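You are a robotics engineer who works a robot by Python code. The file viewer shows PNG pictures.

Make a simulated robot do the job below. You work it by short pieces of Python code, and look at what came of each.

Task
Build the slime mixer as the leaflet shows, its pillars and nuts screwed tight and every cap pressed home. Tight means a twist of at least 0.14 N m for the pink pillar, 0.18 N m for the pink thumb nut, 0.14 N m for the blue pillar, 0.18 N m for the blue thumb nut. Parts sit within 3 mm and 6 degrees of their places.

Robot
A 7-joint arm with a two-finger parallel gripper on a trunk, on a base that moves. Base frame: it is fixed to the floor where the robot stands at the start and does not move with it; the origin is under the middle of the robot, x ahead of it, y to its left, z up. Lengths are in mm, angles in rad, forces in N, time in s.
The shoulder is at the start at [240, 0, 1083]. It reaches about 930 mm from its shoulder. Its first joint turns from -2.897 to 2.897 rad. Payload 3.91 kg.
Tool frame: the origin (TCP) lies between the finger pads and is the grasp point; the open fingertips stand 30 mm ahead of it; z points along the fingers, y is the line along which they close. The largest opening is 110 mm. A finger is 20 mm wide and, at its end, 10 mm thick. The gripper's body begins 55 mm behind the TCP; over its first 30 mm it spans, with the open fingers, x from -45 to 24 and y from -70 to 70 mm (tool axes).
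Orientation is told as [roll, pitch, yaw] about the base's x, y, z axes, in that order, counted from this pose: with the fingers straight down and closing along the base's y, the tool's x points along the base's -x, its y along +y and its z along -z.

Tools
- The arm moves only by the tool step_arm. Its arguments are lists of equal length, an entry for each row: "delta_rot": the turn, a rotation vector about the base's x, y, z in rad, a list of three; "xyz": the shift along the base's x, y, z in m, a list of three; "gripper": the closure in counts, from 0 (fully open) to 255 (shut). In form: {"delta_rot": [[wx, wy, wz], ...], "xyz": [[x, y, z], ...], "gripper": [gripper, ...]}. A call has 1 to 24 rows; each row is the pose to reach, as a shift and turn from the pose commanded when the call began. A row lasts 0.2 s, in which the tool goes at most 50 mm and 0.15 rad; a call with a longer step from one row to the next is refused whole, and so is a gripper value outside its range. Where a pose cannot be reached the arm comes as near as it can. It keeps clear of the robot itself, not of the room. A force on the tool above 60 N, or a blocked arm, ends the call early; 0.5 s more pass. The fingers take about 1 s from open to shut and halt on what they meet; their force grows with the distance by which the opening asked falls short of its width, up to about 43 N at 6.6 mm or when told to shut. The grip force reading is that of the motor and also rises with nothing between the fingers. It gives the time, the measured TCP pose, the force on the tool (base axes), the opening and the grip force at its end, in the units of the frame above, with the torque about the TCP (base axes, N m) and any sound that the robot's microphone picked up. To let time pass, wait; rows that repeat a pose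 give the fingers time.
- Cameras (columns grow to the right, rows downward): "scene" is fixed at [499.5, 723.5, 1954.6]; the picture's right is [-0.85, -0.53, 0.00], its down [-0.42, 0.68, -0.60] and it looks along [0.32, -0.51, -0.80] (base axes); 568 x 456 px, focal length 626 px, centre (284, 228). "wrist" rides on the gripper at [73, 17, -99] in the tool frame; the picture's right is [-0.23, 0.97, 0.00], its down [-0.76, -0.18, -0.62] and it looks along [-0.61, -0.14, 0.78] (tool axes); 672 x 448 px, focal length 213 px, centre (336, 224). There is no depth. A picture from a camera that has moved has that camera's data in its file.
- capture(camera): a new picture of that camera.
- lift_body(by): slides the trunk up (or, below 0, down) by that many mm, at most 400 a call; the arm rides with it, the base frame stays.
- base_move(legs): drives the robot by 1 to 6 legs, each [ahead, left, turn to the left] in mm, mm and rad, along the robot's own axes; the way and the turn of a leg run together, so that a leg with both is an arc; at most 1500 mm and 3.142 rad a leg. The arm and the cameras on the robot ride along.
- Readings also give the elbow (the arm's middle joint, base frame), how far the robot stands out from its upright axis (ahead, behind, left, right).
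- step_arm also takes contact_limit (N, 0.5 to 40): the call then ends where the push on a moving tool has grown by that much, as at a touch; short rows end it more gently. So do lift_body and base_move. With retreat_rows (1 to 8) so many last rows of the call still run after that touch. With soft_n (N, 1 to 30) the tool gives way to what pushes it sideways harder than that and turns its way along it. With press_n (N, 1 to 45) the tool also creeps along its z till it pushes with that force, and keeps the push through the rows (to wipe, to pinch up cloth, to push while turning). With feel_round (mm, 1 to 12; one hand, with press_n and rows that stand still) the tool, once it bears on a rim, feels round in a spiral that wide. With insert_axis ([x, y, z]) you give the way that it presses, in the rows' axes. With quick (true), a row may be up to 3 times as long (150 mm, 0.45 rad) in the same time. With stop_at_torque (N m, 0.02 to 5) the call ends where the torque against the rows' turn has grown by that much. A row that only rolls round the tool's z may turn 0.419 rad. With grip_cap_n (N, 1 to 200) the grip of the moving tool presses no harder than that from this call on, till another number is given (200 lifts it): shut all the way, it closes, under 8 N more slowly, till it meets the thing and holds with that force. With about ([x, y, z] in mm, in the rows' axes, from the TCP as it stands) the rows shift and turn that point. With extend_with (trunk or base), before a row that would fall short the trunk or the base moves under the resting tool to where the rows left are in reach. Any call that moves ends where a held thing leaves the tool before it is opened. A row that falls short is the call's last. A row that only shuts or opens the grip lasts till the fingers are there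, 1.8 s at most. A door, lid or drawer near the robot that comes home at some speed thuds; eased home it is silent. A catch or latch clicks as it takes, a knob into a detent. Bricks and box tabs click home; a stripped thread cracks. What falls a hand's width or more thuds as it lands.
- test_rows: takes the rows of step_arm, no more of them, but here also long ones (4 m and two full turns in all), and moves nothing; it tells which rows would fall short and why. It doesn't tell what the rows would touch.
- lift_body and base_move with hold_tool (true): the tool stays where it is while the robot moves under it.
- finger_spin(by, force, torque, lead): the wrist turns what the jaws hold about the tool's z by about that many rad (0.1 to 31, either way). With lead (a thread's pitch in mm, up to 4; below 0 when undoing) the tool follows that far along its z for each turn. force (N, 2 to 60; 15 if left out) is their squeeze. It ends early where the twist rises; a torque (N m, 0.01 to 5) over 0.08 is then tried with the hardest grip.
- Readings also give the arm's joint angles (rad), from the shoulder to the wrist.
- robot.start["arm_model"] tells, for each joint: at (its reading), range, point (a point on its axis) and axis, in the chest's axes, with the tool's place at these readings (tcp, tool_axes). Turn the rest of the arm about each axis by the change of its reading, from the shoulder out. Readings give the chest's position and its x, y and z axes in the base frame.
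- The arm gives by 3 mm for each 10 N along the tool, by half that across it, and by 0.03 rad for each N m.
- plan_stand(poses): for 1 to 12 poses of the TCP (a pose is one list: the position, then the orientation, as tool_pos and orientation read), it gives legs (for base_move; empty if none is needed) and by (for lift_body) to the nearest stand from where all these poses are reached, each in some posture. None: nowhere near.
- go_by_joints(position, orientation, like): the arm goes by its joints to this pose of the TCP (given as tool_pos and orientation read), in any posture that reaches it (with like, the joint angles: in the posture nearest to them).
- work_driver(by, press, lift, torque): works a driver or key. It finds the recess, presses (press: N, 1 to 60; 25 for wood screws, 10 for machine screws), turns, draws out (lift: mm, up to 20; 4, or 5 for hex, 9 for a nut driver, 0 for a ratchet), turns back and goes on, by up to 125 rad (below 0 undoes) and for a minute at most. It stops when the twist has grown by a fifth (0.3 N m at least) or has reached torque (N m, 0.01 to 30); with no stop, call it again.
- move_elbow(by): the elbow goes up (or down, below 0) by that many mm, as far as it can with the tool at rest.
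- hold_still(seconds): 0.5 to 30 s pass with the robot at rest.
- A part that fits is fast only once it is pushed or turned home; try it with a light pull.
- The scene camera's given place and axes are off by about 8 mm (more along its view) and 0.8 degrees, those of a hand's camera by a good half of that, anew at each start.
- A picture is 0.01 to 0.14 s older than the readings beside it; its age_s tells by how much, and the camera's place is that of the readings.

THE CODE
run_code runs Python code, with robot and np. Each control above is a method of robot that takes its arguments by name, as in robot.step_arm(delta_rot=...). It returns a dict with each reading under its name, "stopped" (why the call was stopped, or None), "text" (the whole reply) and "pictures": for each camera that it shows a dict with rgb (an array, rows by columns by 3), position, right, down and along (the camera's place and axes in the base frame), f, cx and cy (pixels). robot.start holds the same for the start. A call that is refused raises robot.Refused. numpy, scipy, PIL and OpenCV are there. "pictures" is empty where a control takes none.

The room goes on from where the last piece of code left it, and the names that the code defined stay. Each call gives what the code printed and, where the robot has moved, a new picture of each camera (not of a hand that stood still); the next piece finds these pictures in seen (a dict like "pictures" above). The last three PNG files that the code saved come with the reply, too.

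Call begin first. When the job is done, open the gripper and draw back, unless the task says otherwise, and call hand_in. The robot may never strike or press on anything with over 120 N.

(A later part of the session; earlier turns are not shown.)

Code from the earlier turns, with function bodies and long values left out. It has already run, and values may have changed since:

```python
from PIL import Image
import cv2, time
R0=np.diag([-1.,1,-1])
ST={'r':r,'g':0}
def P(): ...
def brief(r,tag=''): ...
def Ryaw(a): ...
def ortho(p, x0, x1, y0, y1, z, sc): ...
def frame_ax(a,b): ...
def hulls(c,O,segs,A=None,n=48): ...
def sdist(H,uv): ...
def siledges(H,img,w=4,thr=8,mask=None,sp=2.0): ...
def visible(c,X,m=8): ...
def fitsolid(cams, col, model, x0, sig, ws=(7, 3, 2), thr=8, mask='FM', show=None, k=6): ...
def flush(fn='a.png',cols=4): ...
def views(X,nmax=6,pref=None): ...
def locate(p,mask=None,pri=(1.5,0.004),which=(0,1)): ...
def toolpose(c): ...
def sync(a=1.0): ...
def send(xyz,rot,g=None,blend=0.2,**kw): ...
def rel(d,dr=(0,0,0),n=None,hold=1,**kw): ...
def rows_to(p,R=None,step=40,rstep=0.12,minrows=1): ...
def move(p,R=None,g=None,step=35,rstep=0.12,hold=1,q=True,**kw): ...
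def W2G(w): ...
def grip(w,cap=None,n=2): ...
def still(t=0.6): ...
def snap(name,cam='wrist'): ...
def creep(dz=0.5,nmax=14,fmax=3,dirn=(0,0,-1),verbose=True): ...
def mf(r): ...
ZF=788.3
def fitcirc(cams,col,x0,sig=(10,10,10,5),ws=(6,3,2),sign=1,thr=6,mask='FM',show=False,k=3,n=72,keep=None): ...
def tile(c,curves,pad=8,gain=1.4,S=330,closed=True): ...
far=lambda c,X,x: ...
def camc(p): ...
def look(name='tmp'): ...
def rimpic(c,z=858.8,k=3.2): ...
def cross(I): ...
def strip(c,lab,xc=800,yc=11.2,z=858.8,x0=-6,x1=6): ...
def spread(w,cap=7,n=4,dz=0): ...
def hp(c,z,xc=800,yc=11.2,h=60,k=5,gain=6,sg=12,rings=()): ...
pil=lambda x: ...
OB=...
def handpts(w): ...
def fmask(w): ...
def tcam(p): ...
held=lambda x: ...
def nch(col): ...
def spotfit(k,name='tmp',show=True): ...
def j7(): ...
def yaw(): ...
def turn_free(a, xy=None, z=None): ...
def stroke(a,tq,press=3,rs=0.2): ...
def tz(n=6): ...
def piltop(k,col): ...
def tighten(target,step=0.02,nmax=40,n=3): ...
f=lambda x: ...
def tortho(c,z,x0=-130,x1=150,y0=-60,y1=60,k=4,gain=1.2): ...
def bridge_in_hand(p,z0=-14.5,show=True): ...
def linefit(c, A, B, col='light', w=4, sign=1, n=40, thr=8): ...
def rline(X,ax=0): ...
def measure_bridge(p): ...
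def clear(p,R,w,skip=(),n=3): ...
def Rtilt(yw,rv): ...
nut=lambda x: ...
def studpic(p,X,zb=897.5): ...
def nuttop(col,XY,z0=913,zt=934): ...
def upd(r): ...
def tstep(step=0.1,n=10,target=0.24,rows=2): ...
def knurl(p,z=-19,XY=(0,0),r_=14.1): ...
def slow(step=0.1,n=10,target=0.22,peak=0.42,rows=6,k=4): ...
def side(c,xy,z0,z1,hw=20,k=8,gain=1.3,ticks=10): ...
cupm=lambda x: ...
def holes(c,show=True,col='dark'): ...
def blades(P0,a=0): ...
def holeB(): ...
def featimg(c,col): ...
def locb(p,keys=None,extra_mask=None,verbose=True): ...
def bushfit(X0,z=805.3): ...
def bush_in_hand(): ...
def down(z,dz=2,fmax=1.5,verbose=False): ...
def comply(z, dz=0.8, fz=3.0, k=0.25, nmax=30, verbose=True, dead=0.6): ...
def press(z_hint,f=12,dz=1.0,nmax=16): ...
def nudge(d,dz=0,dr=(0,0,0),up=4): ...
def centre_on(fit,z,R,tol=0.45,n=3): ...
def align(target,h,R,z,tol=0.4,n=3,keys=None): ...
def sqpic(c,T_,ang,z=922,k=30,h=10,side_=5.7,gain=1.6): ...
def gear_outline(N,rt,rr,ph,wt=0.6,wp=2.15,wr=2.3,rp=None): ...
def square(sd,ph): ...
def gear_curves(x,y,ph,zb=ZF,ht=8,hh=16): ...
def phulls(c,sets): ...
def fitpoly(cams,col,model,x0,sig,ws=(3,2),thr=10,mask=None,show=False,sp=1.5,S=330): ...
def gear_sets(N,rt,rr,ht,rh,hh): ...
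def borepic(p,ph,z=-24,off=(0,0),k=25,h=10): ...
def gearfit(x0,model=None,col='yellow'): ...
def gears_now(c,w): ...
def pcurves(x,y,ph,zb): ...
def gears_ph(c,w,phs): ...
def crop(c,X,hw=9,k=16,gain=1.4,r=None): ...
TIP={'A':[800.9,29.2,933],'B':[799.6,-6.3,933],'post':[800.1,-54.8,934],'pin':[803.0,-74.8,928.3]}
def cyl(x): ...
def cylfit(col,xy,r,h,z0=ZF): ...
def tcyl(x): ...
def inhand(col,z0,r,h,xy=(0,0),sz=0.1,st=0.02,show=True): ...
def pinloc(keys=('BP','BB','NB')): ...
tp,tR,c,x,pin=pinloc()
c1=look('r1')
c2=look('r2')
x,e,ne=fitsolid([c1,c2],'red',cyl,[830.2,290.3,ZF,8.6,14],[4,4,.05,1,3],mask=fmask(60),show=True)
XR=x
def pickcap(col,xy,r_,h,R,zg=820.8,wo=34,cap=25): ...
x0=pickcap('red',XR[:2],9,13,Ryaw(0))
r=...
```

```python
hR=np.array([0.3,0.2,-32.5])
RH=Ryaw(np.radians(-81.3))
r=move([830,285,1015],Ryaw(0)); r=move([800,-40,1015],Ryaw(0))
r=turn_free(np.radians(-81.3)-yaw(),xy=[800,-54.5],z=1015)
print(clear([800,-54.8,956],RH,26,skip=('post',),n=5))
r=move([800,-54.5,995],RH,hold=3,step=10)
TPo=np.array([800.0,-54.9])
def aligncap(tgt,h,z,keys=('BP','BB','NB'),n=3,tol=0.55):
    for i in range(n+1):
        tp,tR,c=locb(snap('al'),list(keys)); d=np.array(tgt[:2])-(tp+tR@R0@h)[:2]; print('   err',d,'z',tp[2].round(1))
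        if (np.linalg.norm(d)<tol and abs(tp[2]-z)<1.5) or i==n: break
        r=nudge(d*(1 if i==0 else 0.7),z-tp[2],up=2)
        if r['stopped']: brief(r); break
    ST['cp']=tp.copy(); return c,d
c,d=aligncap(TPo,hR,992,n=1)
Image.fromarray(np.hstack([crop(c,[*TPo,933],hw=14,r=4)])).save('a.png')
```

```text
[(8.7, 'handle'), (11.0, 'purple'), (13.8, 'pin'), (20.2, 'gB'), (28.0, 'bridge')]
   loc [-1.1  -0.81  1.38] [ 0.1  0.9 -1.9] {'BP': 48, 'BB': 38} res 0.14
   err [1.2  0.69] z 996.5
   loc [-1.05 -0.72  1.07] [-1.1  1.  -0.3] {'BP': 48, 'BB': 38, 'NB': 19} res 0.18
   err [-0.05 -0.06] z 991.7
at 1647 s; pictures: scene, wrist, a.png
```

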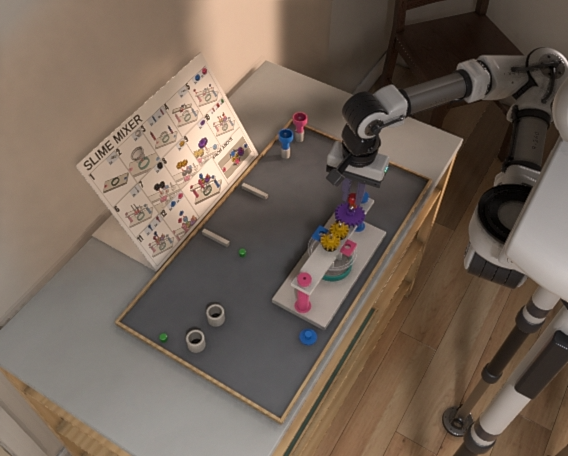

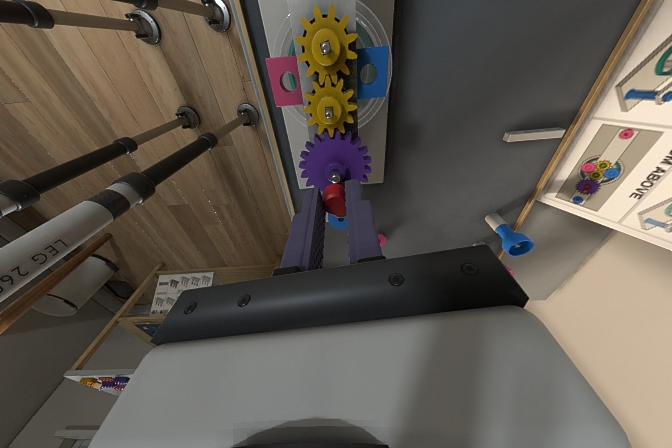

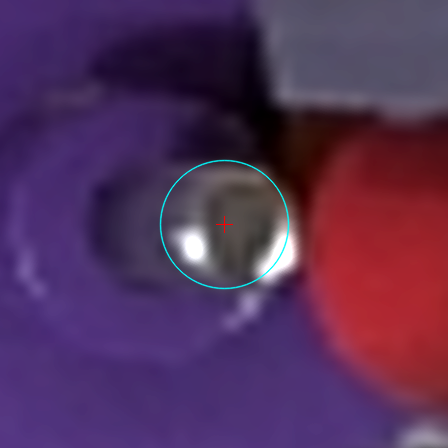

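```python
TPo=np.array([800.0,-55.1])
r=rel([0,-0.2,970-ST['cp'][2]],n=6,hold=3,blend=0); print(mf(r))
c,d=aligncap(TPo,hR,970,n=2,tol=0.7)
F=comply(950,dz=0.8,fz=12.0,nmax=28)
tp,tR,c=locb(snap('al'),['BP','BB']); print(tp); xh=inhand('red',-32.5,9,13,xy=hR[:2],sz=1,st=0.003); flush('a.png',1)
```

```text
[-0.3   0.06 -0.25]
   loc [-0.07 -0.13 -0.86] [ 2.9  0.  -1.6] {'BP': 48, 'BB': 40, 'NB': 15} res 0.21
   err [-0.01 -0.05] z 969.1
  cp [799.77 -54.89 968.34] rd [800.3, -54.6, 967.7] F [0.36 0.04 0.17] T [0.02, 0.01, -0.04]
  cp [799.77 -54.89 967.54] rd [800.0, -54.0, 967.9] F [-0.26  0.12  0.11] T [0.0, -0.02, 0.0]
  cp [799.77 -54.89 966.74] rd [800.9, -53.6, 967.9] F [-0.34  0.1  -0.11] T [-0.02, -0.01, 0.02]
  cp [799.77 -54.89 965.94] rd [800.5, -54.0, 965.9] F [-0.06  0.08 -0.02] T [-0.03, 0.02, 0.03]
  cp [799.77 -54.89 965.14] rd [800.5, -54.0, 966.0] F [-0.07 -0.12 -0.22] T [0.0, 0.02, -0.03]
  cp [799.77 -54.89 964.34] rd [800.6, -54.6, 965.4] F [0.08 0.12 0.02] T [-0.01, 0.0, -0.01]
  cp [799.77 -54.89 963.54] rd [800.7, -52.5, 964.8] F [-0.01 -0.1   0.16] T [-0.01, 0.03, -0.05]
  cp [799.77 -54.89 962.74] rd [799.6, -53.7, 964.0] F [-0.03  0.29 -0.17] T [0.02, 0.0, -0.02]
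  cp [799.77 -54.89 961.94] rd [799.6, -53.7, 964.0] F [-0.07 -0.05  0.06] T [0.04, 0.01, -0.01]
  cp [799.77 -54.89 961.14] rd [801.3, -52.7, 962.3] F [ 0.2   0.21 -0.04] T [0.01, 0.02, 0.0]
  cp [799.77 -54.89 960.34] rd [800.0, -54.1, 960.9] F [0.1  0.39 0.03] T [-0.03, -0.02, 0.0]
  cp [799.77 -54.89 959.54] rd [799.2, -54.0, 959.6] F [0.36 0.23 0.3 ] T [0.02, 0.01, 0.02]
  cp [799.77 -54.89 958.74] rd [799.8, -53.3, 959.2] F [ 0.17  0.54 -0.14] T [-0.02, 0.01, 0.03]
  cp [799.77 -54.89 957.94] rd [799.8, -53.3, 959.3] F [-0.12  0.15 -0.11] T [0.02, -0.03, 0.0]
  cp [799.77 -54.89 957.14] rd [799.8, -53.3, 958.8] F [-0.08  0.09  2.07] T [0.0, 0.02, 0.01]
  cp [799.77 -54.89 956.34] rd [799.8, -53.3, 958.8] F [0.14 0.18 2.68] T [0.02, -0.02, -0.02]
  cp [799.77 -54.89 955.54] rd [800.2, -54.0, 958.8] F [ 0.18 -0.56  5.21] T [0.03, -0.02, 0.04]
  cp [799.77 -54.89 954.74] rd [800.1, -54.0, 958.8] F [ 0.21 -0.05  5.34] T [-0.03, 0.0, 0.01]
   !! 1666.3 ['heard: snap']
  cp [799.77 -54.89 953.94] rd [800.2, -53.9, 958.9] F [0.34 0.14 8.24] T [0.0, 0.02, 0.01]
  cp [799.77 -54.89 953.14] rd [800.3, -54.0, 958.9] F [-0.79  1.52 12.98] T [0.06, 0.05, 0.0]
  cp [799.57 -54.51 953.14] rd [800.2, -53.9, 958.9] F [-0.9   0.04 13.3 ] T [-0.02, 0.04, 0.0]
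  cp [799.35 -54.5  953.14] rd [800.2, -53.9, 958.9] F [-0.16  0.02 13.44] T [-0.01, -0.02, -0.03]
   loc [-0.08  0.04  4.41] [ 2.6  0.2 -1.2] {'BP': 47, 'BB': 42} res 0.25
[799.26 -54.46 957.56]
   inhand [  0.23   0.01 -31.97   9.05  13.02] [ 0. -0.] 0.13 [21]
at 1669 s; pictures: scene, wrist, a.png
```

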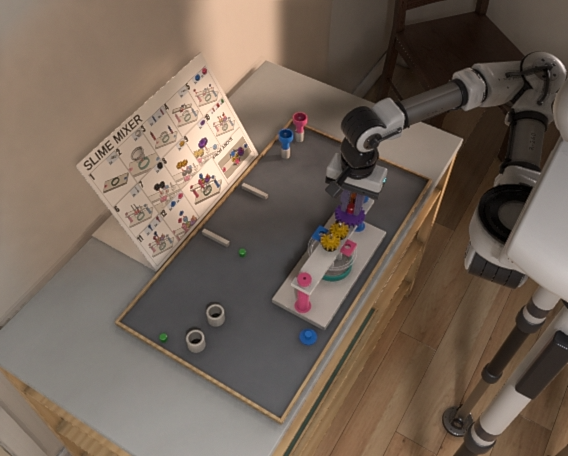

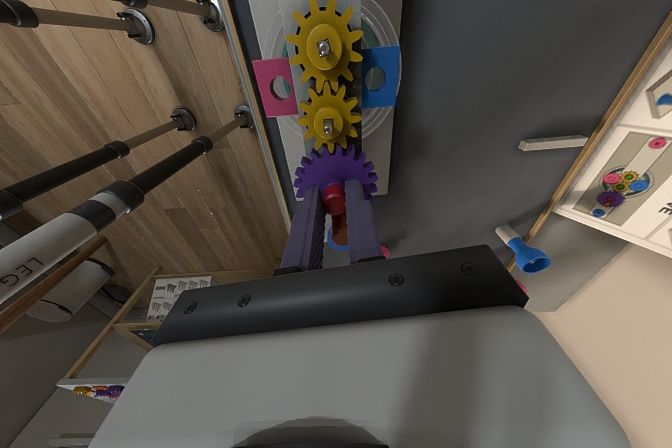

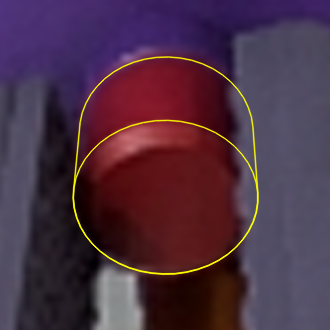

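```python
def pulltest(f=1.5,dz=0.7,nmax=8,first=3):
    if first: r=rel([0,0,first],n=2,hold=3,blend=0); print('  cp %.1f rd %.1f'%(ST['cp'][2],r['tool_pos'][2]),mf(r))
    for i in range(nmax):
        r=rel([0,0,dz],hold=3,blend=0); F=mf(r); print('  cp %.1f rd %.1f'%(ST['cp'][2],r['tool_pos'][2]),F)
        if F[2]<-f: return True
    return False
z0=ST['cp'][2]
ok=pulltest(); print('holds',ok)
r=rel([0,0,z0+1-ST['cp'][2]],n=4,hold=3,blend=0); print(mf(r),r['tool_pos'])
r=rel([0,0,3.2],n=2,hold=3,blend=0); print(mf(r),r['tool_pos'])
r=grip(26,n=3); brief(r); sync()
r=rel([0,0,55],n=8,hold=2); brief(r)
```

```text
cp 956.1 rd 959.0 [1.87 1.06 5.12]
  cp 956.8 rd 959.1 [0.24 0.17 5.36]
  cp 957.5 rd 958.8 [-0.42  2.51  3.78]
  cp 958.2 rd 958.9 [-0.88  2.41  2.97]
  cp 958.9 rd 958.9 [ 0.72  3.33 -0.33]
  cp 959.6 rd 958.9 [-0.41  2.57 -2.83]
holds True
[-0.66  2.87 10.99] [799.9, -53.0, 958.9]
[0.37 0.68 2.74] [799.8, -52.9, 958.9]
 t 1678.4 p [800.4, -52.4, 958.3] o [0.001, 0.004, -1.42] F [-0.2, -0.1, 0.3] T [-0.02, -0.01, -0.01] w 26.0 ff 0.0 stop None
    mean force: [0.29, 0.31, 0.78] | joints allow a turn about the tool's z of: [0.873, -2.269]
 t 1680.6 p [798.7, -54.2, 1012.9] o [0.001, 0.004, -1.42] F [-0.3, 0.2, -0.7] T [-0.02, 0.01, 0.03] w 26.0 ff 0.1 stop None
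    mean force: [-0.56, 0.14, 0.37] | joints allow a turn about the tool's z of: [0.349, -2.269]
at 1681 s; pictures: scene, wrist
```

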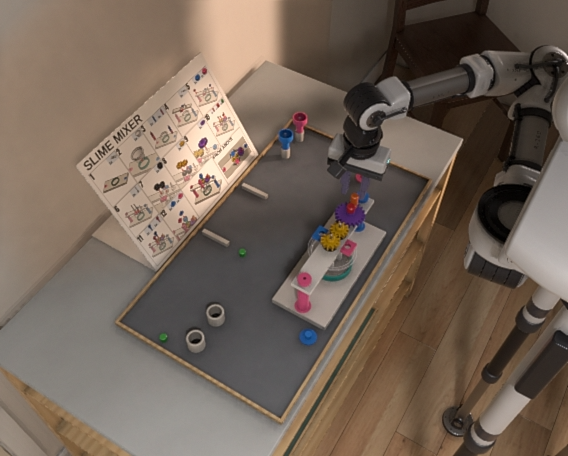

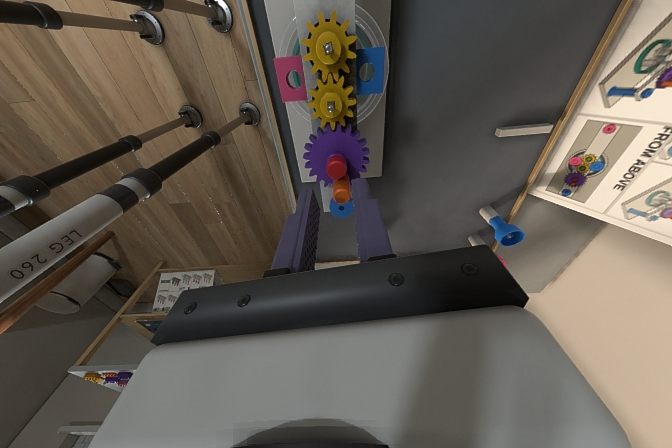

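```python
OB['redcap']=(800.0,-55,9,939)
tp,tR,c,x,pin=pinloc()
d=pin-tp[:2]; r=rel([d[0],d[1],990-tp[2]],n=4,hold=3,blend=0)
tp,tR,c,x,pin=pinloc(); ST['cp']=tp.copy()
d=pin-tp[:2]; print(d); r=rel([d[0]*0.7,d[1]*0.7,966-tp[2]],n=6,hold=3,blend=0); print(mf(r))
xh=inhand('orange',916.7-966,7.76,35,sz=0.5,st=0.003); flush('a.png',1)
```

```text
loc [-1.1  -1.84 -0.49] [-0.4  1.5  0.7] {'BP': 48, 'BB': 37, 'NB': 48} res 0.19
   gear [799.73 -54.95 905.68] -81.0 0.38 [187] pin [802.87 -74.7 ] tp [ 798.96  -54.6  1012.73]
   loc [-0.84 -1.52 -0.46] [-0.5  1.2  1. ] {'BP': 48, 'BB': 34, 'NB': 48} res 0.18
   gear [799.63 -54.62 905.66] -81.0 0.38 [235] pin [802.76 -74.37] tp [803.13 -74.37 990.03]
[-0.37  0.  ]
[ 0.26 -0.03  0.09]
   inhand [  0.88  -0.04 -49.24   7.73  35.01] [0.61 0.02] 0.17 [51]
at 1684 s; pictures: scene, wrist, a.png
```

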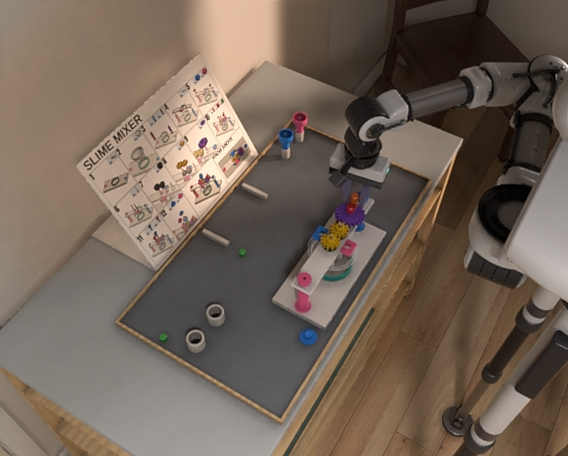

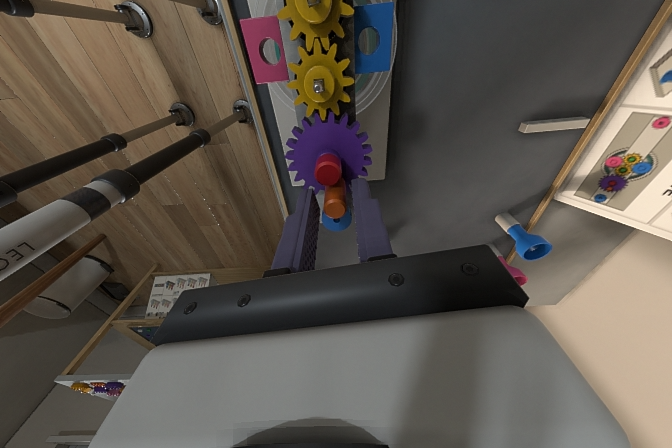

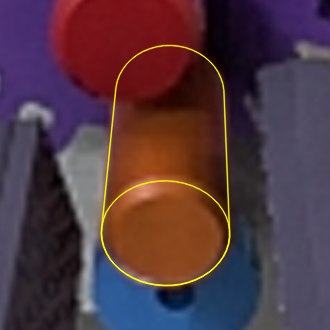

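```python
r=grip(0,cap=25,n=2); brief(r); z0=ST['cp'][2]
ok=pulltest(first=0,nmax=8); print('holds',ok)
r=rel([0,0,z0-ST['cp'][2]],n=3,hold=3,blend=0); print(mf(r),r['tool_pos'])
F=comply(z0-8,dz=1.0,fz=12,nmax=8,dead=1.5)
r=rel([0,0,F[2]/2.8-0.5],n=2,hold=3,blend=0); print(mf(r),r['tool_pos'])
r=grip(26,n=3); brief(r); sync()
r=rel([0,0,50],n=8,hold=2); brief(r)
tp,tR,c,x,pin=pinloc(); g=gears_ph(c,26,(13,-2))
```

```text
t 1685.4 p [803.3, -71.7, 967.2] o [0.001, 0.004, -1.42] F [-0.5, 0.4, -0.1] T [0.01, -0.02, -0.02] w 14.8 ff 25.0 stop None
    mean force: [0.12, -0.16, 0.07] | joints allow a turn about the tool's z of: [0.873, -2.269]
  cp 966.7 rd 967.2 [ 0.37  0.53 -0.14]
  cp 967.4 rd 966.5 [ 0.05  0.11 -0.5 ]
  cp 968.1 rd 966.7 [ 0.03  0.18 -2.55]
holds True
[-0.11 -0.59  0.36] [802.7, -74.0, 964.9]
  cp [802.87 -74.37 965.  ] rd [802.7, -74.0, 964.9] F [ 0.37 -0.18  2.38] T [0.0, 0.01, -0.03]
  cp [802.87 -74.37 964.  ] rd [802.9, -74.3, 964.8] F [-0.86  1.13  5.85] T [0.11, 0.09, 0.02]
  cp [802.87 -74.37 963.  ] rd [802.8, -74.2, 964.8] F [-0.24 -0.75  7.93] T [0.07, 0.03, -0.03]
  cp [802.87 -74.37 962.  ] rd [802.7, -74.2, 964.8] F [-0.19 -0.95 10.24] T [0.05, 0.05, -0.01]
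  cp [802.87 -74.37 961.  ] rd [802.8, -74.3, 964.7] F [-0.13 -1.07 12.82] T [0.07, 0.08, -0.04]
[0.07 0.12 3.14] [802.8, -74.2, 964.8]
 t 1696.2 p [803.8, -74.3, 965.5] o [0.001, 0.004, -1.419] F [0.3, 0.2, 0.1] T [-0.04, -0.01, 0.03] w 25.6 ff 0.0 stop None
    mean force: [-0.07, -0.06, 0.93] | joints allow a turn about the tool's z of: [0.873, -2.269]
 t 1698.3 p [803.7, -72.6, 1014.4] o [0.001, 0.004, -1.419] F [-0.2, -0.5, 0.7] T [0.0, 0.0, -0.01] w 25.6 ff 0.1 stop None
    mean force: [0.03, -0.37, 0.13] | joints allow a turn about the tool's z of: [0.524, -2.269]
   loc [-0.89 -0.27  0.04] [0.2 1.4 0.3] {'BP': 48, 'BB': 36, 'NB': 48} res 0.14
   gear [799.88 -54.78 905.67] -80.7 0.39 [229] pin [803.09 -74.52] tp [ 802.89  -74.23 1015.32]
[  1.21   0.59 905.7 ] 12.4 0.39 [132]
[ -0.31   0.51 905.69] -1.5 0.25 [215]
at 1698 s; pictures: scene, wrist
```

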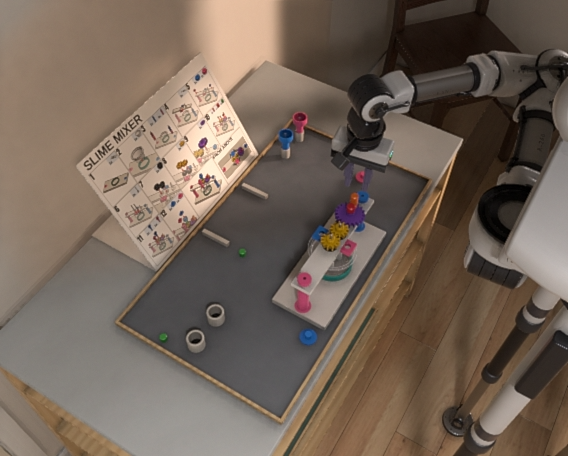

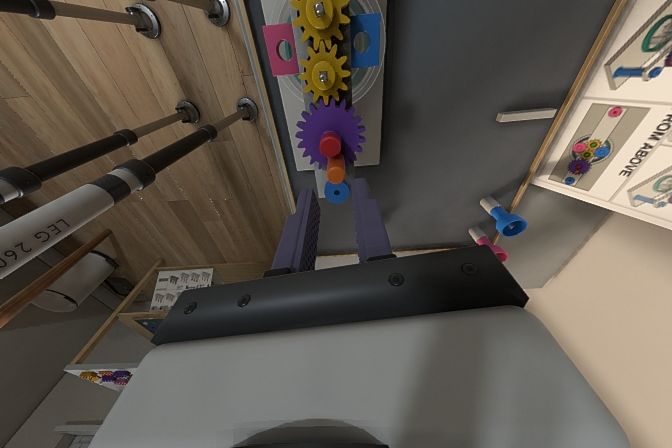

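```python
print(clear([987.8,86.7,821],Ryaw(0),34,n=5), clear([1006.5,347,821],Ryaw(0),34,n=5))
r=turn_free(0-yaw(),z=1017)
r=move([960,80,1010],Ryaw(0))
r=move([987.8,86.7,855],Ryaw(0),hold=4); brief(r); c2=look('g')
x,e,ne=fitsolid([c2],'green',cyl,[987.8,86.7,ZF,7.1,14],[4,4,.05,1,3],mask=fmask(26),show=True); print(x,e,ne); XG=x
x0=pickcap('green',XG[:2],7.1,14,Ryaw(0),wo=32); print(P())
if np.linalg.norm(x0[:2])<1.5:
    r=grip(0,cap=25,n=2); brief(r)
    r=rel([0,0,6],n=2,hold=1); r=rel([0,0,50],hold=3); brief(r)
    x2=inhand('green',x0[2],7.1,14)
flush('a.png',3)
```

```text
[(54.1, 'brk'), (54.9, 'bridge'), (59.8, 'bowl'), (62.8, 'pinkpil'), (67.8, 'gA')] [(34.7, 'wh2cup'), (54.6, 'wh1cup'), (183.0, 'plate'), (187.3, 'bridge'), (199.8, 'pinkpil')]
 t 1704.0 p [986.7, 88.2, 855.5] o [0.003, -0.005, 0.004] F [0.3, -0.7, -0.2] T [-0.03, 0.04, 0.03] w 25.6 ff 0.1 stop None
    mean force: [0.42, -0.15, -0.21] | joints allow a turn about the tool's z of: [5.236, -0.873]
[987.67  84.93 788.3    7.32  13.46] 0.0966861310251268 [50]
     fit [987.47  84.99 788.3    7.22  13.99] 0.1 [50]
   centre [987.47  84.99] [-0.11 -2.01]
     fit [987.52  85.75 788.3    7.21  14.  ] 0.11 [55]
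   centre [987.52  85.75] [0.06 0.76]
     fit [988.61  86.83 788.3    7.25  14.01] 0.13 [55]
   centre [988.61  86.83] [1.09 1.24]
   down: z 820.8 F [ 0.6  -0.19  0.37] max 0.73
   inhand [  0.53   0.63 -32.49   7.21  14.07] [0.01 0.01] 0.31 [58]
[987.2  84.6 819.7]
 t 1712.1 p [987.2, 84.7, 819.8] o [0.003, -0.003, 0.004] F [-0.4, -0.5, -0.8] T [-0.01, -0.01, 0.0] w 14.1 ff 23.0 stop None
    mean force: [0.16, -0.09, -0.04] | joints allow a turn about the tool's z of: [5.061, -0.873]
 t 1713.9 p [986.9, 87.0, 877.6] o [0.003, -0.003, 0.004] F [1.1, 0.4, -0.6] T [0.01, 0.02, 0.0] w 14.1 ff 23.5 stop None
    mean force: [0.22, -0.27, 0.18] | joints allow a turn about the tool's z of: [5.236, -0.873]
   inhand [  0.84  -0.1  -32.49   7.09  14.  ] [ 0.01 -0.01] 0.12 [7]
at 1714 s; pictures: scene, wrist, a.png
```

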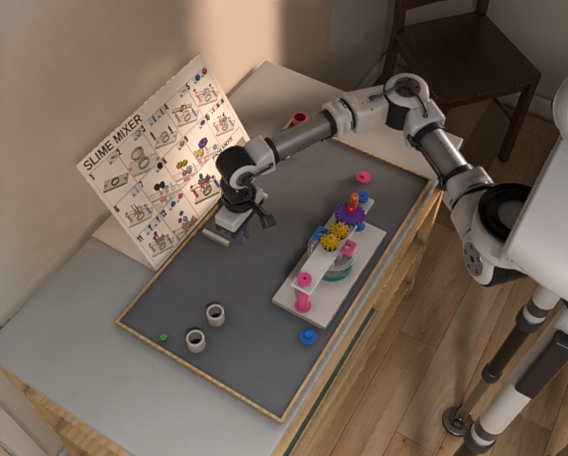

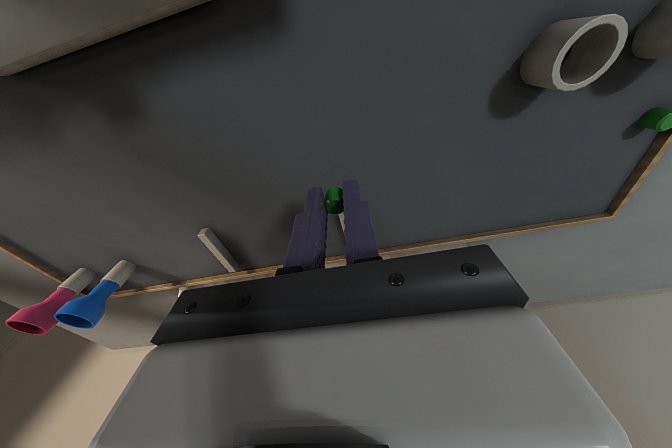

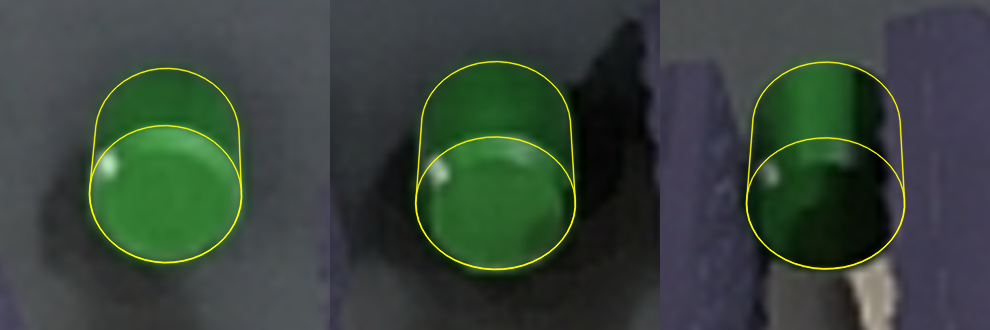

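```python
hG=np.array([0.4,0.1,-32.1])
RH=Ryaw(0)
print(clear([799.6,-6.3,956],RH,24,skip=('whB','hB'),n=5))
r=move([970,80,1015],RH); r=move([799.2,-6.4,1015],RH)
r=move([799.2,-6.4,992],RH,hold=3,step=10)
KS=('BP','BB','NB','NP')
c,d=aligncap(TIP['B'],hG,990,keys=KS,n=1)
g=gears_ph(c,14,(13,-2))
Image.fromarray(np.hstack([crop(c,[*TIP['B'][:2],931.7],hw=14,r=2.6),crop(c,[*TIP['A'][:2],932.2],hw=14,r=2.6)])).save('a.png')
```

```text
[(4.9, 'hA'), (9.6, 'whA'), (11.0, 'gA'), (11.0, 'gB'), (11.0, 'purple')]
   loc [-0.29 -1.1  -0.57] [-1.6 -0.2 -2.5] {'BP': 41, 'NB': 48, 'NP': 48} res 0.12
   err [0.17 1.22] z 991.2
   loc [-0.04 -1.04 -0.46] [-0.8 -0.2 -1.8] {'BP': 40, 'NB': 48, 'NP': 48} res 0.11
   err [-0.26 -0.08] z 990.1
[  1.46  -0.08 905.69] 12.5 0.25 [142]
[  0.     0.76 905.69] -1.3 0.23 [111]
at 1720 s; pictures: scene, wrist, a.png
```

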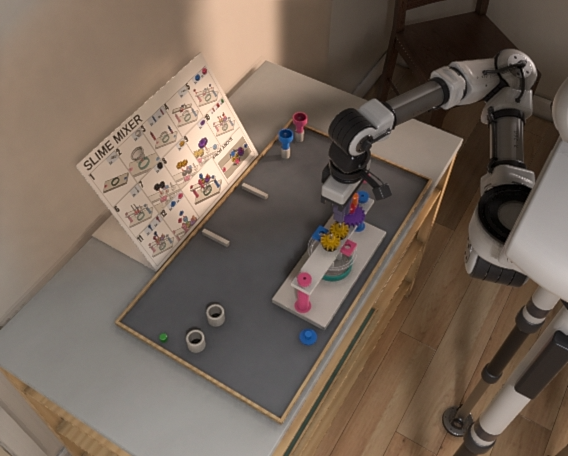

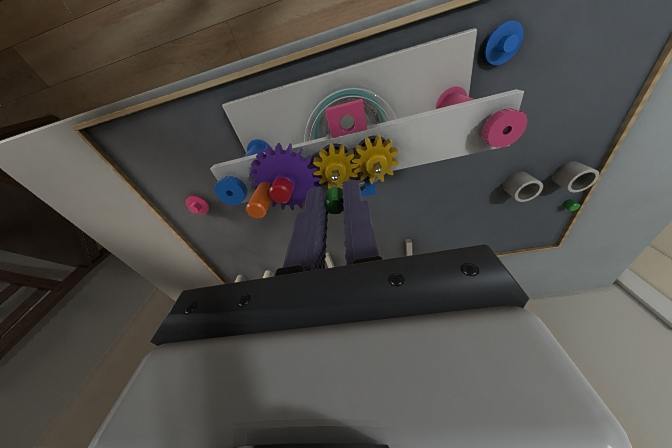

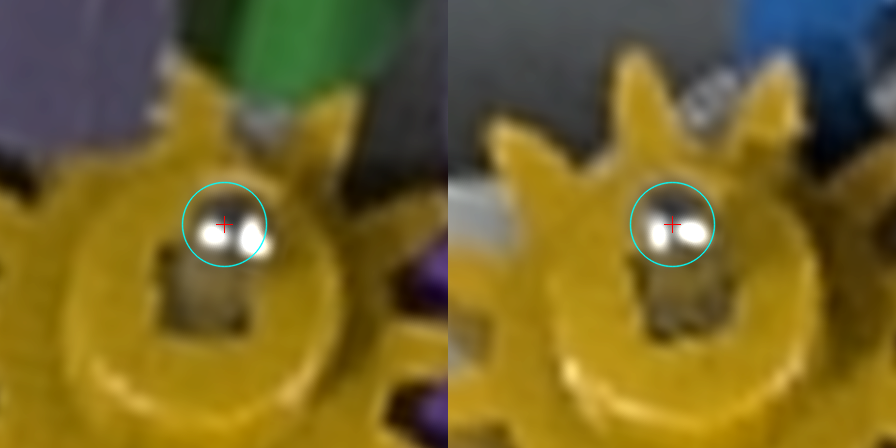

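```python
tg=np.array([799.6,-6.6])
r=rel([d[0],d[1]-0.3,968.5-ST['cp'][2]],n=6,hold=3,blend=0); print(mf(r))
c,d=aligncap(tg,hG,968.5,keys=KS,n=2,tol=0.7)
F=comply(948,dz=0.8,fz=10.0,nmax=28)
tp,tR,c=locb(snap('al'),KS); print(tp); xh=inhand('green',-32.1,7.1,14,xy=hG[:2],sz=1,st=0.003); flush('a.png',1)
```

```text
[-0.46  0.05  0.02]
   loc [0.45 0.3  0.47] [-0.5 -0.6 -2.4] {'BP': 37, 'NB': 48, 'NP': 48} res 0.19
   err [-0.47 -0.31] z 969.0
  cp [799.67  -6.36 968.17] rd [800.4, -5.7, 969.4] F [-0.01  0.2  -0.28] T [-0.03, -0.02, 0.0]
  cp [799.67  -6.36 967.37] rd [799.7, -6.7, 967.3] F [0.25 0.27 0.25] T [0.0, -0.01, 0.0]
  cp [799.67  -6.36 966.57] rd [800.1, -7.0, 967.4] F [ 0.24  0.03 -0.01] T [0.0, 0.02, -0.03]
  cp [799.67  -6.36 965.77] rd [799.5, -6.5, 965.6] F [ 0.    0.44 -0.35] T [-0.03, 0.02, 0.01]
  cp [799.67  -6.36 964.97] rd [798.5, -8.0, 965.0] F [ 0.11  0.1  -0.01] T [-0.01, -0.01, 0.03]
  cp [799.67  -6.36 964.17] rd [798.6, -6.6, 962.9] F [-0.12  0.07 -0.21] T [0.01, 0.02, -0.03]
  cp [799.67  -6.36 963.37] rd [799.3, -6.4, 963.9] F [-0.08 -0.3   0.  ] T [-0.03, -0.01, 0.03]
  cp [799.67  -6.36 962.57] rd [798.9, -6.6, 963.5] F [-0.21  0.01  0.08] T [-0.02, -0.01, 0.0]
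  cp [799.67  -6.36 961.77] rd [799.8, -7.0, 961.7] F [-0.01 -0.2  -0.03] T [-0.02, -0.02, 0.0]
  cp [799.67  -6.36 960.97] rd [799.8, -7.0, 961.7] F [ 0.05 -0.2   0.02] T [0.02, -0.01, 0.0]
  cp [799.67  -6.36 960.17] rd [800.3, -8.0, 960.4] F [-0.14  0.02  0.21] T [-0.02, -0.01, -0.01]
  cp [799.67  -6.36 959.37] rd [797.9, -7.0, 959.0] F [ 0.09 -0.29 -0.15] T [0.0, 0.0, 0.01]
  cp [799.67  -6.36 958.57] rd [800.0, -6.0, 959.6] F [-0.06  0.26 -0.13] T [-0.02, -0.01, -0.01]
  cp [799.67  -6.36 957.77] rd [799.0, -6.4, 956.9] F [0.23 0.11 0.17] T [0.03, -0.01, -0.02]
  cp [799.67  -6.36 956.97] rd [799.0, -6.4, 956.9] F [-0.19  0.02 -0.28] T [0.01, 0.02, 0.0]
  cp [799.67  -6.36 956.17] rd [799.9, -7.4, 954.4] F [ 0.35 -0.09  0.32] T [-0.01, -0.04, -0.01]
   !! 1736.8 ['heard: snap']
  cp [799.67  -6.36 955.37] rd [799.8, -7.3, 954.4] F [-0.42 -0.18  2.67] T [0.06, 0.02, 0.01]
  cp [799.67  -6.36 954.57] rd [799.7, -7.1, 954.3] F [-0.48 -0.41  5.15] T [0.0, 0.01, 0.0]
  cp [799.55  -6.47 953.77] rd [799.7, -7.0, 954.1] F [-0.43 -0.26  7.65] T [0.0, 0.0, 0.02]
  cp [799.55  -6.47 952.97] rd [799.7, -7.1, 954.1] F [-0.19 -0.22  7.66] T [0.02, 0.01, 0.0]
  cp [799.55  -6.47 952.17] rd [799.4, -7.1, 953.9] F [ 0.06  0.21 10.9 ] T [-0.02, -0.03, 0.0]
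   loc [-0.44 -0.07  3.17] [ 0.3 -0.1 -2.7] {'BP': 36, 'NB': 48, 'NP': 48} res 0.19
[799.1   -6.54 955.34]
   inhand [  0.4   0.1 -32.1   7.1  14. ] [0. 0.] nan [0]
at 1740 s; pictures: scene, wrist, a.png
```

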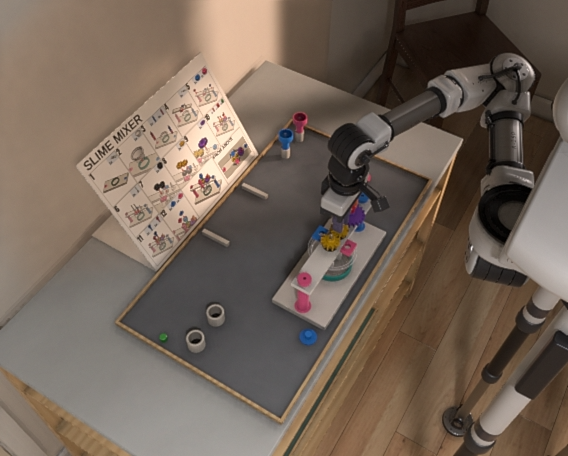

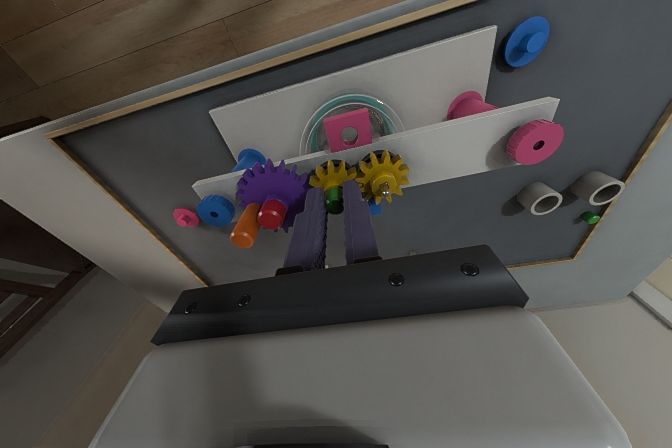

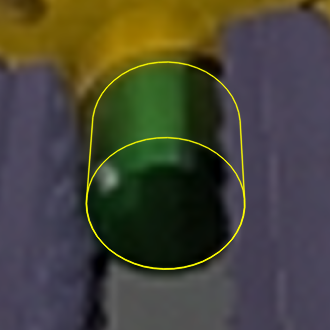

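```python
r=rel([0,0,3.3],n=2,hold=3,blend=0); print(mf(r),r['tool_pos'])
r=grip(22,n=3); brief(r); sync()
r=rel([0,0,62],n=8,hold=2); brief(r)
OB['capB']=(799.6,-6.6,7.2,938)
tp,tR,c=locb(snap('al'),KS)
x,e,ne=fitsolid([c],'green',cyl,[799.6,-6.6,923.5,7.1,14],[.5,.5,3,.1,.1],mask=fmask(22),show=True); print(x,e,ne)
r=move([990,330,1010],Ryaw(0))
r=move([1006.5,347,860],Ryaw(0),hold=4); brief(r); c2=look('g')
x,e,ne=fitsolid([c2],'green',cyl,[1006.5,347,ZF,7.1,14],[4,4,.05,1,3],mask=fmask(22),show=True); print(x,e,ne); XG=x
flush('a.png',2)
```

```text
[0.02 0.34 3.21] [799.6, -7.0, 954.4]
 t 1742.7 p [797.9, -6.7, 955.0] o [-0.001, 0.002, 0.0] F [0.5, -0.3, -1.1] T [0.0, -0.01, 0.02] w 22.3 ff 0.0 stop None
    mean force: [-0.12, 0.08, 1.08] | joints allow a turn about the tool's z of: [1.571, -1.047]
 t 1744.8 p [799.6, -5.8, 1017.0] o [-0.001, 0.002, 0.0] F [-0.3, 0.4, -0.3] T [0.0, -0.01, -0.01] w 22.3 ff 0.1 stop None
    mean force: [-0.11, -0.05, 0.13] | joints allow a turn about the tool's z of: [0.873, -1.047]
   loc [ 0.25  0.27 -0.03] [-0.2 -0.6 -2.7] {'BP': 44, 'BB': 15, 'NB': 48, 'NP': 48} res 0.12
[799.68  -6.53 924.5    7.1   14.  ] 0.14754894398072338 [45]
 t 1749.6 p [1008.2, 344.6, 860.4] o [-0.002, 0.001, -0.001] F [-1.3, 0.7, 0.4] T [-0.01, -0.03, 0.01] w 22.3 ff 0.0 stop None
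    mean force: [0.24, 0.35, -0.3] | joints allow a turn about the tool's z of: [5.236, -1.047]
[1004.32  350.22  788.3     7.24   13.7 ] 0.09956327156658062 [48]
at 1750 s; pictures: scene, wrist, a.png
```

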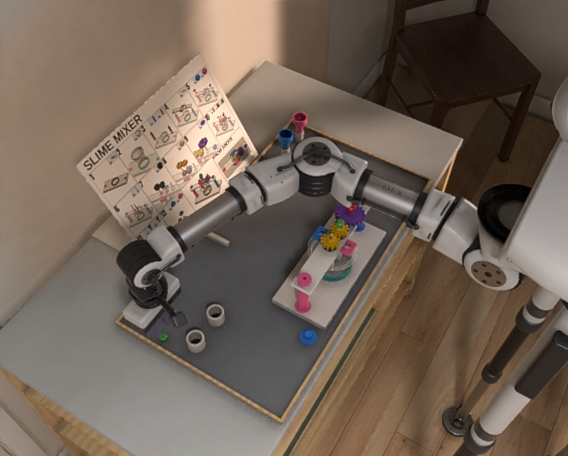

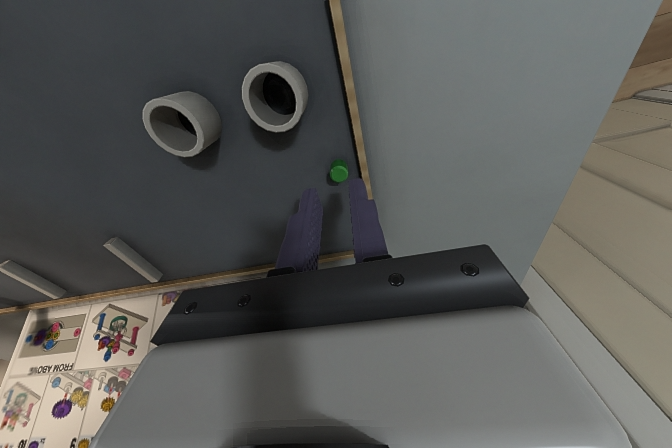

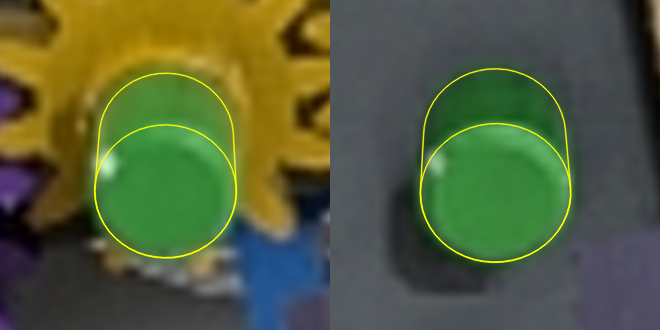

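```python
I=np.clip(ortho(c2,915,1045,290,400,ZF,7)*1.4,0,255).astype(np.uint8).copy()
for y in range(290,401,10):
    u=int((400-y)*7); cv2.line(I,(u,0),(u,14),(255,255,0),1); cv2.putText(I,str(y),(u-12,28),0,0.4,(255,255,0),1)
Image.fromarray(I).save('a.png')
for a in (0,-45,-90): print(a,clear([1004.3,350.2,821],Ryaw(np.radians(a)),30,n=3))
```

```text
0 [(32.5, 'wh2cup'), (54.6, 'wh1cup'), (183.7, 'plate')]
-45 [(14.9, 'wh2cup'), (52.5, 'wh1cup'), (180.4, 'plate')]
-90 [(15.3, 'wh2cup'), (57.8, 'wh1cup'), (178.6, 'bridge')]
at 1750 s; pictures: a.png
```

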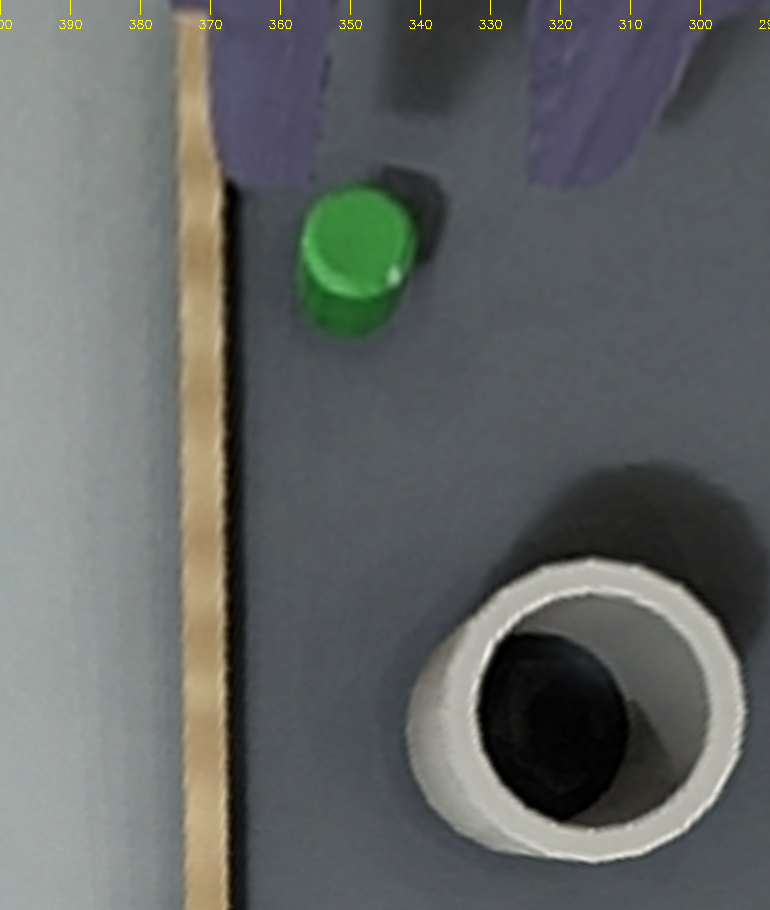

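```python
r=rel([0,0,10]); r=turn_free(-np.pi/2-yaw(),xy=[1005,348.5],z=865); brief(r)
R9=Ryaw(-np.pi/2)
x0=pickcap('green',XG[:2],7.1,14,R9,wo=28); print(P())
if np.linalg.norm(x0[:2])<1.8:
    r=grip(0,cap=25,n=2); brief(r)
    r=rel([0,0,6],n=2,hold=1); r=rel([0,0,50],hold=3); brief(r)
    x2=inhand('green',x0[2],7.1,14)
flush('a.png',2)
```

```text
t 1752.0 p [1006.4, 349.4, 864.9] o [-0.007, 0.0, -1.565] F [0.8, 0.4, -0.3] T [0.02, 0.01, -0.02] w 22.3 ff 0.1 stop None
    mean force: [-0.14, 0.57, 0.05] | joints allow a turn about the tool's z of: [3.665, -2.618]
     fit [1007.43  348.24  788.3     7.21   13.99] 0.08 [48]
   centre [1007.43  348.24] [ 2.15 -0.44]
     fit [1008.48  348.21  788.3     7.25   14.02] 0.16 [52]
   centre [1008.48  348.21] [ 1.05 -0.04]
     fit [1007.81  348.48  788.3     7.2    14.02] 0.16 [52]
   centre [1007.81  348.48] [-0.46  0.27]
   down: z 820.8 F [ 0.14 -0.19  0.16] max 0.29
   inhand [ -0.44  -0.95 -32.49   7.18  14.04] [0.01 0.01] 0.16 [51]
[1008.5  348.5  822.2]
 t 1760.1 p [1008.3, 348.6, 822.1] o [-0.002, 0.0, -1.569] F [0.4, 0.3, 0.0] T [-0.02, 0.04, 0.02] w 13.9 ff 25.0 stop None
    mean force: [-0.08, 0.1, 0.02] | joints allow a turn about the tool's z of: [3.491, -2.618]
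 t 1761.9 p [1010.6, 350.5, 876.7] o [-0.002, 0.0, -1.569] F [-0.1, 0.5, 0.5] T [0.0, -0.02, -0.03] w 13.9 ff 24.4 stop None
    mean force: [-0.45, -0.06, 0.24] | joints allow a turn about the tool's z of: [3.665, -2.618]
   inhand [ -0.46   0.28 -32.49   7.1   14.  ] [-0.   -0.02] 0.07 [6]
at 1762 s; pictures: scene, wrist, a.png
```

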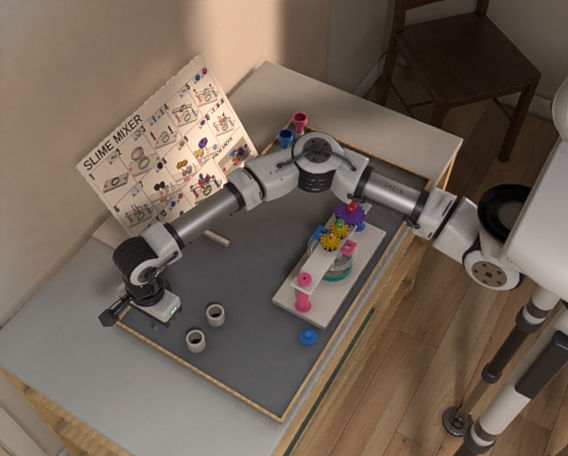

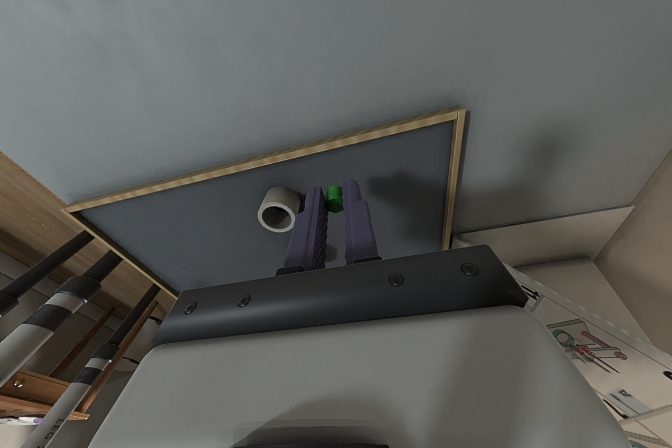

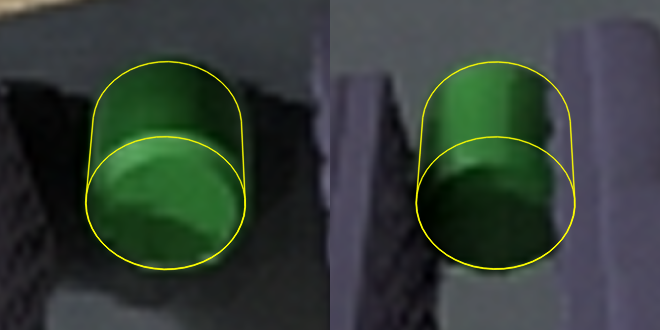

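```python
hG=np.array([-0.1,0.1,-33.1]); RH=Ryaw(0)
print(clear([800.9,29.2,956],RH,22,skip=('whA','hA'),n=5))
r=move([995,335,1010],R9); r=turn_free(0-yaw(),z=1015)
r=move([801,29.1,1015],RH)
r=move([801,29.1,993],RH,hold=3,step=10)
c,d=aligncap(TIP['A'],hG,991,keys=KS,n=1)
g=gears_ph(c,14,(13,-2))
Image.fromarray(np.hstack([crop(c,[*TIP['A'][:2],932.2],hw=14,r=2.6)])).save('a.png')
```

```text
[(6.4, 'hB'), (7.7, 'capB'), (11.0, 'gA'), (11.0, 'gB'), (11.3, 'whB')]
   loc [-1.79 -0.34 -0.71] [2.7 1.2 3.4] {'BP': 31, 'NB': 48, 'NP': 48} res 0.13
   err [2.05 0.26] z 992.3
   loc [-1.63 -0.25 -0.37] [2.2 1.1 3.8] {'BP': 33, 'NB': 48, 'NP': 48} res 0.10
   err [-0.16 -0.08] z 991.3
[  1.39  -0.1  905.69] 12.4 0.25 [108]
[  0.4    0.33 905.69] -0.6 0.24 [95]
at 1771 s; pictures: scene, wrist, a.png
```

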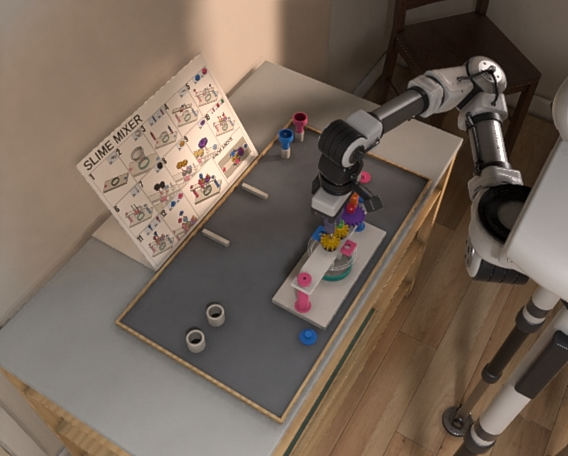

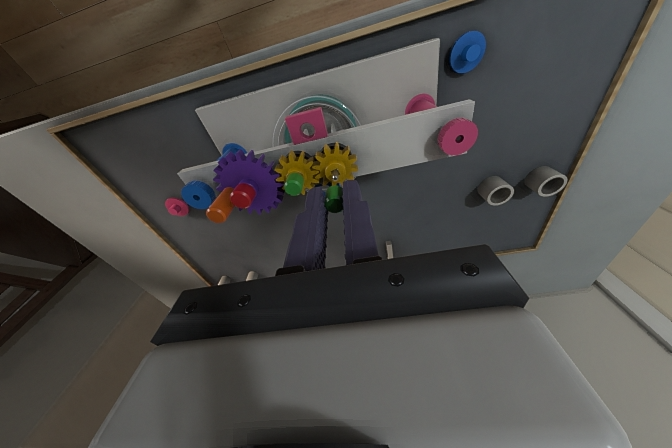

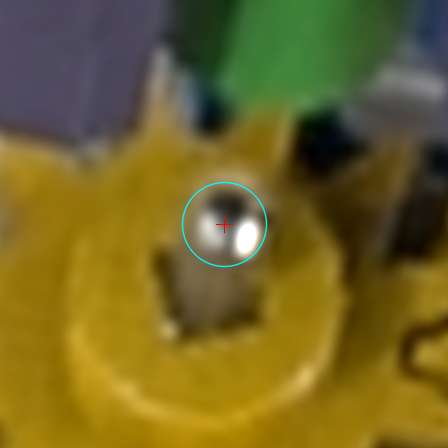

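```python
tg=np.array([801.0,29.1])
r=rel([d[0],d[1],969.5-ST['cp'][2]],n=6,hold=3,blend=0); print(mf(r))
c,d=aligncap(tg,hG,969.5,keys=KS,n=2,tol=0.7)
F=comply(948,dz=0.8,fz=10.0,nmax=28)
tp,tR,c=locb(snap('al'),KS); print(tp)
```

```text
[ 0.08  0.22 -0.35]
   loc [ 0.91 -0.86 -0.39] [ 3.  -0.2  4.3] {'BP': 30, 'NB': 48, 'NP': 48} res 0.15
   err [-0.85  0.74] z 969.1
   loc [ 0.4  -0.93 -0.81] [3.4 0.1 4.1] {'BP': 31, 'NB': 48, 'NP': 48} res 0.11
   err [0.52 0.06] z 969.1
  cp [800.58  28.82 968.28] rd [801.8, 29.7, 968.3] F [ 0.45 -0.02 -0.13] T [0.01, 0.04, -0.03]
  cp [800.58  28.82 967.48] rd [801.8, 29.7, 968.3] F [-0.47 -0.01 -0.09] T [-0.01, -0.01, -0.01]
  cp [800.58  28.82 966.68] rd [801.8, 29.7, 968.3] F [ 0.16 -0.05  0.12] T [0.0, 0.0, 0.03]
  cp [800.58  28.82 965.88] rd [800.9, 28.8, 967.2] F [-0.18  0.15  0.1 ] T [-0.02, -0.02, 0.0]
  cp [800.58  28.82 965.08] rd [800.4, 28.3, 966.1] F [-0.02 -0.19  0.07] T [0.01, 0.01, 0.01]
  cp [800.58  28.82 964.28] rd [800.5, 29.8, 965.0] F [-0.04 -0.23  0.09] T [0.0, 0.0, 0.0]
  cp [800.58  28.82 963.48] rd [800.9, 30.3, 965.0] F [ 0.09 -0.2   0.47] T [0.02, -0.03, -0.01]
  cp [800.58  28.82 962.68] rd [800.9, 30.3, 965.0] F [-0.11  0.11 -0.41] T [0.0, 0.02, -0.04]
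  cp [800.58  28.82 961.88] rd [800.8, 29.5, 962.8] F [-0.01  0.24 -0.06] T [0.01, 0.0, 0.05]
  cp [800.58  28.82 961.08] rd [800.8, 29.6, 962.9] F [-0.38  0.21  0.16] T [0.01, 0.03, 0.02]
  cp [800.58  28.82 960.28] rd [800.6, 30.0, 960.9] F [ 0.01 -0.26 -0.3 ] T [-0.03, -0.01, -0.02]
  cp [800.58  28.82 959.48] rd [800.7, 29.4, 960.5] F [-0.29  0.3  -0.31] T [0.02, -0.02, 0.0]
  cp [800.58  28.82 958.68] rd [800.7, 29.4, 960.6] F [0.15 0.42 0.44] T [-0.03, 0.0, 0.02]
  cp [800.58  28.82 957.88] rd [800.7, 28.9, 958.7] F [-0.12 -0.07 -0.17] T [0.01, 0.02, 0.0]
  cp [800.58  28.82 957.08] rd [799.8, 28.8, 958.2] F [ 0.23 -0.26  0.09] T [0.0, 0.0, 0.02]
  cp [800.58  28.82 956.28] rd [799.8, 28.9, 958.2] F [ 0.05 -0.16 -0.07] T [0.0, -0.03, 0.0]
   !! 1788.8 ['heard: snap']
  cp [800.58  28.82 955.48] rd [800.4, 29.1, 957.1] F [ 0.25 -0.55  1.05] T [-0.08, -0.04, -0.01]
  cp [800.65  28.68 954.68] rd [800.4, 29.0, 956.9] F [ 0.05 -0.49  2.59] T [-0.04, -0.06, 0.01]
  cp [800.65  28.68 953.88] rd [799.7, 29.3, 957.3] F [-0.39 -0.11  3.17] T [-0.06, 0.03, 0.01]
  cp [800.65  28.68 953.08] rd [799.4, 29.2, 957.1] F [ 0.06 -0.39  5.02] T [-0.02, -0.02, 0.01]
  cp [800.65  28.68 952.28] rd [799.3, 29.3, 956.9] F [ 0.22 -0.28  7.8 ] T [-0.04, -0.01, 0.0]
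  cp [800.65  28.68 951.48] rd [799.3, 29.3, 956.8] F [-0.17 -0.02 10.48] T [-0.04, -0.02, -0.01]
   loc [ 0.58 -0.45  0.37] [-0.3 -0.1  0.2] {'BP': 29} res 0.06
[801.23  28.23 951.85]
at 1793 s; pictures: scene, wrist
```

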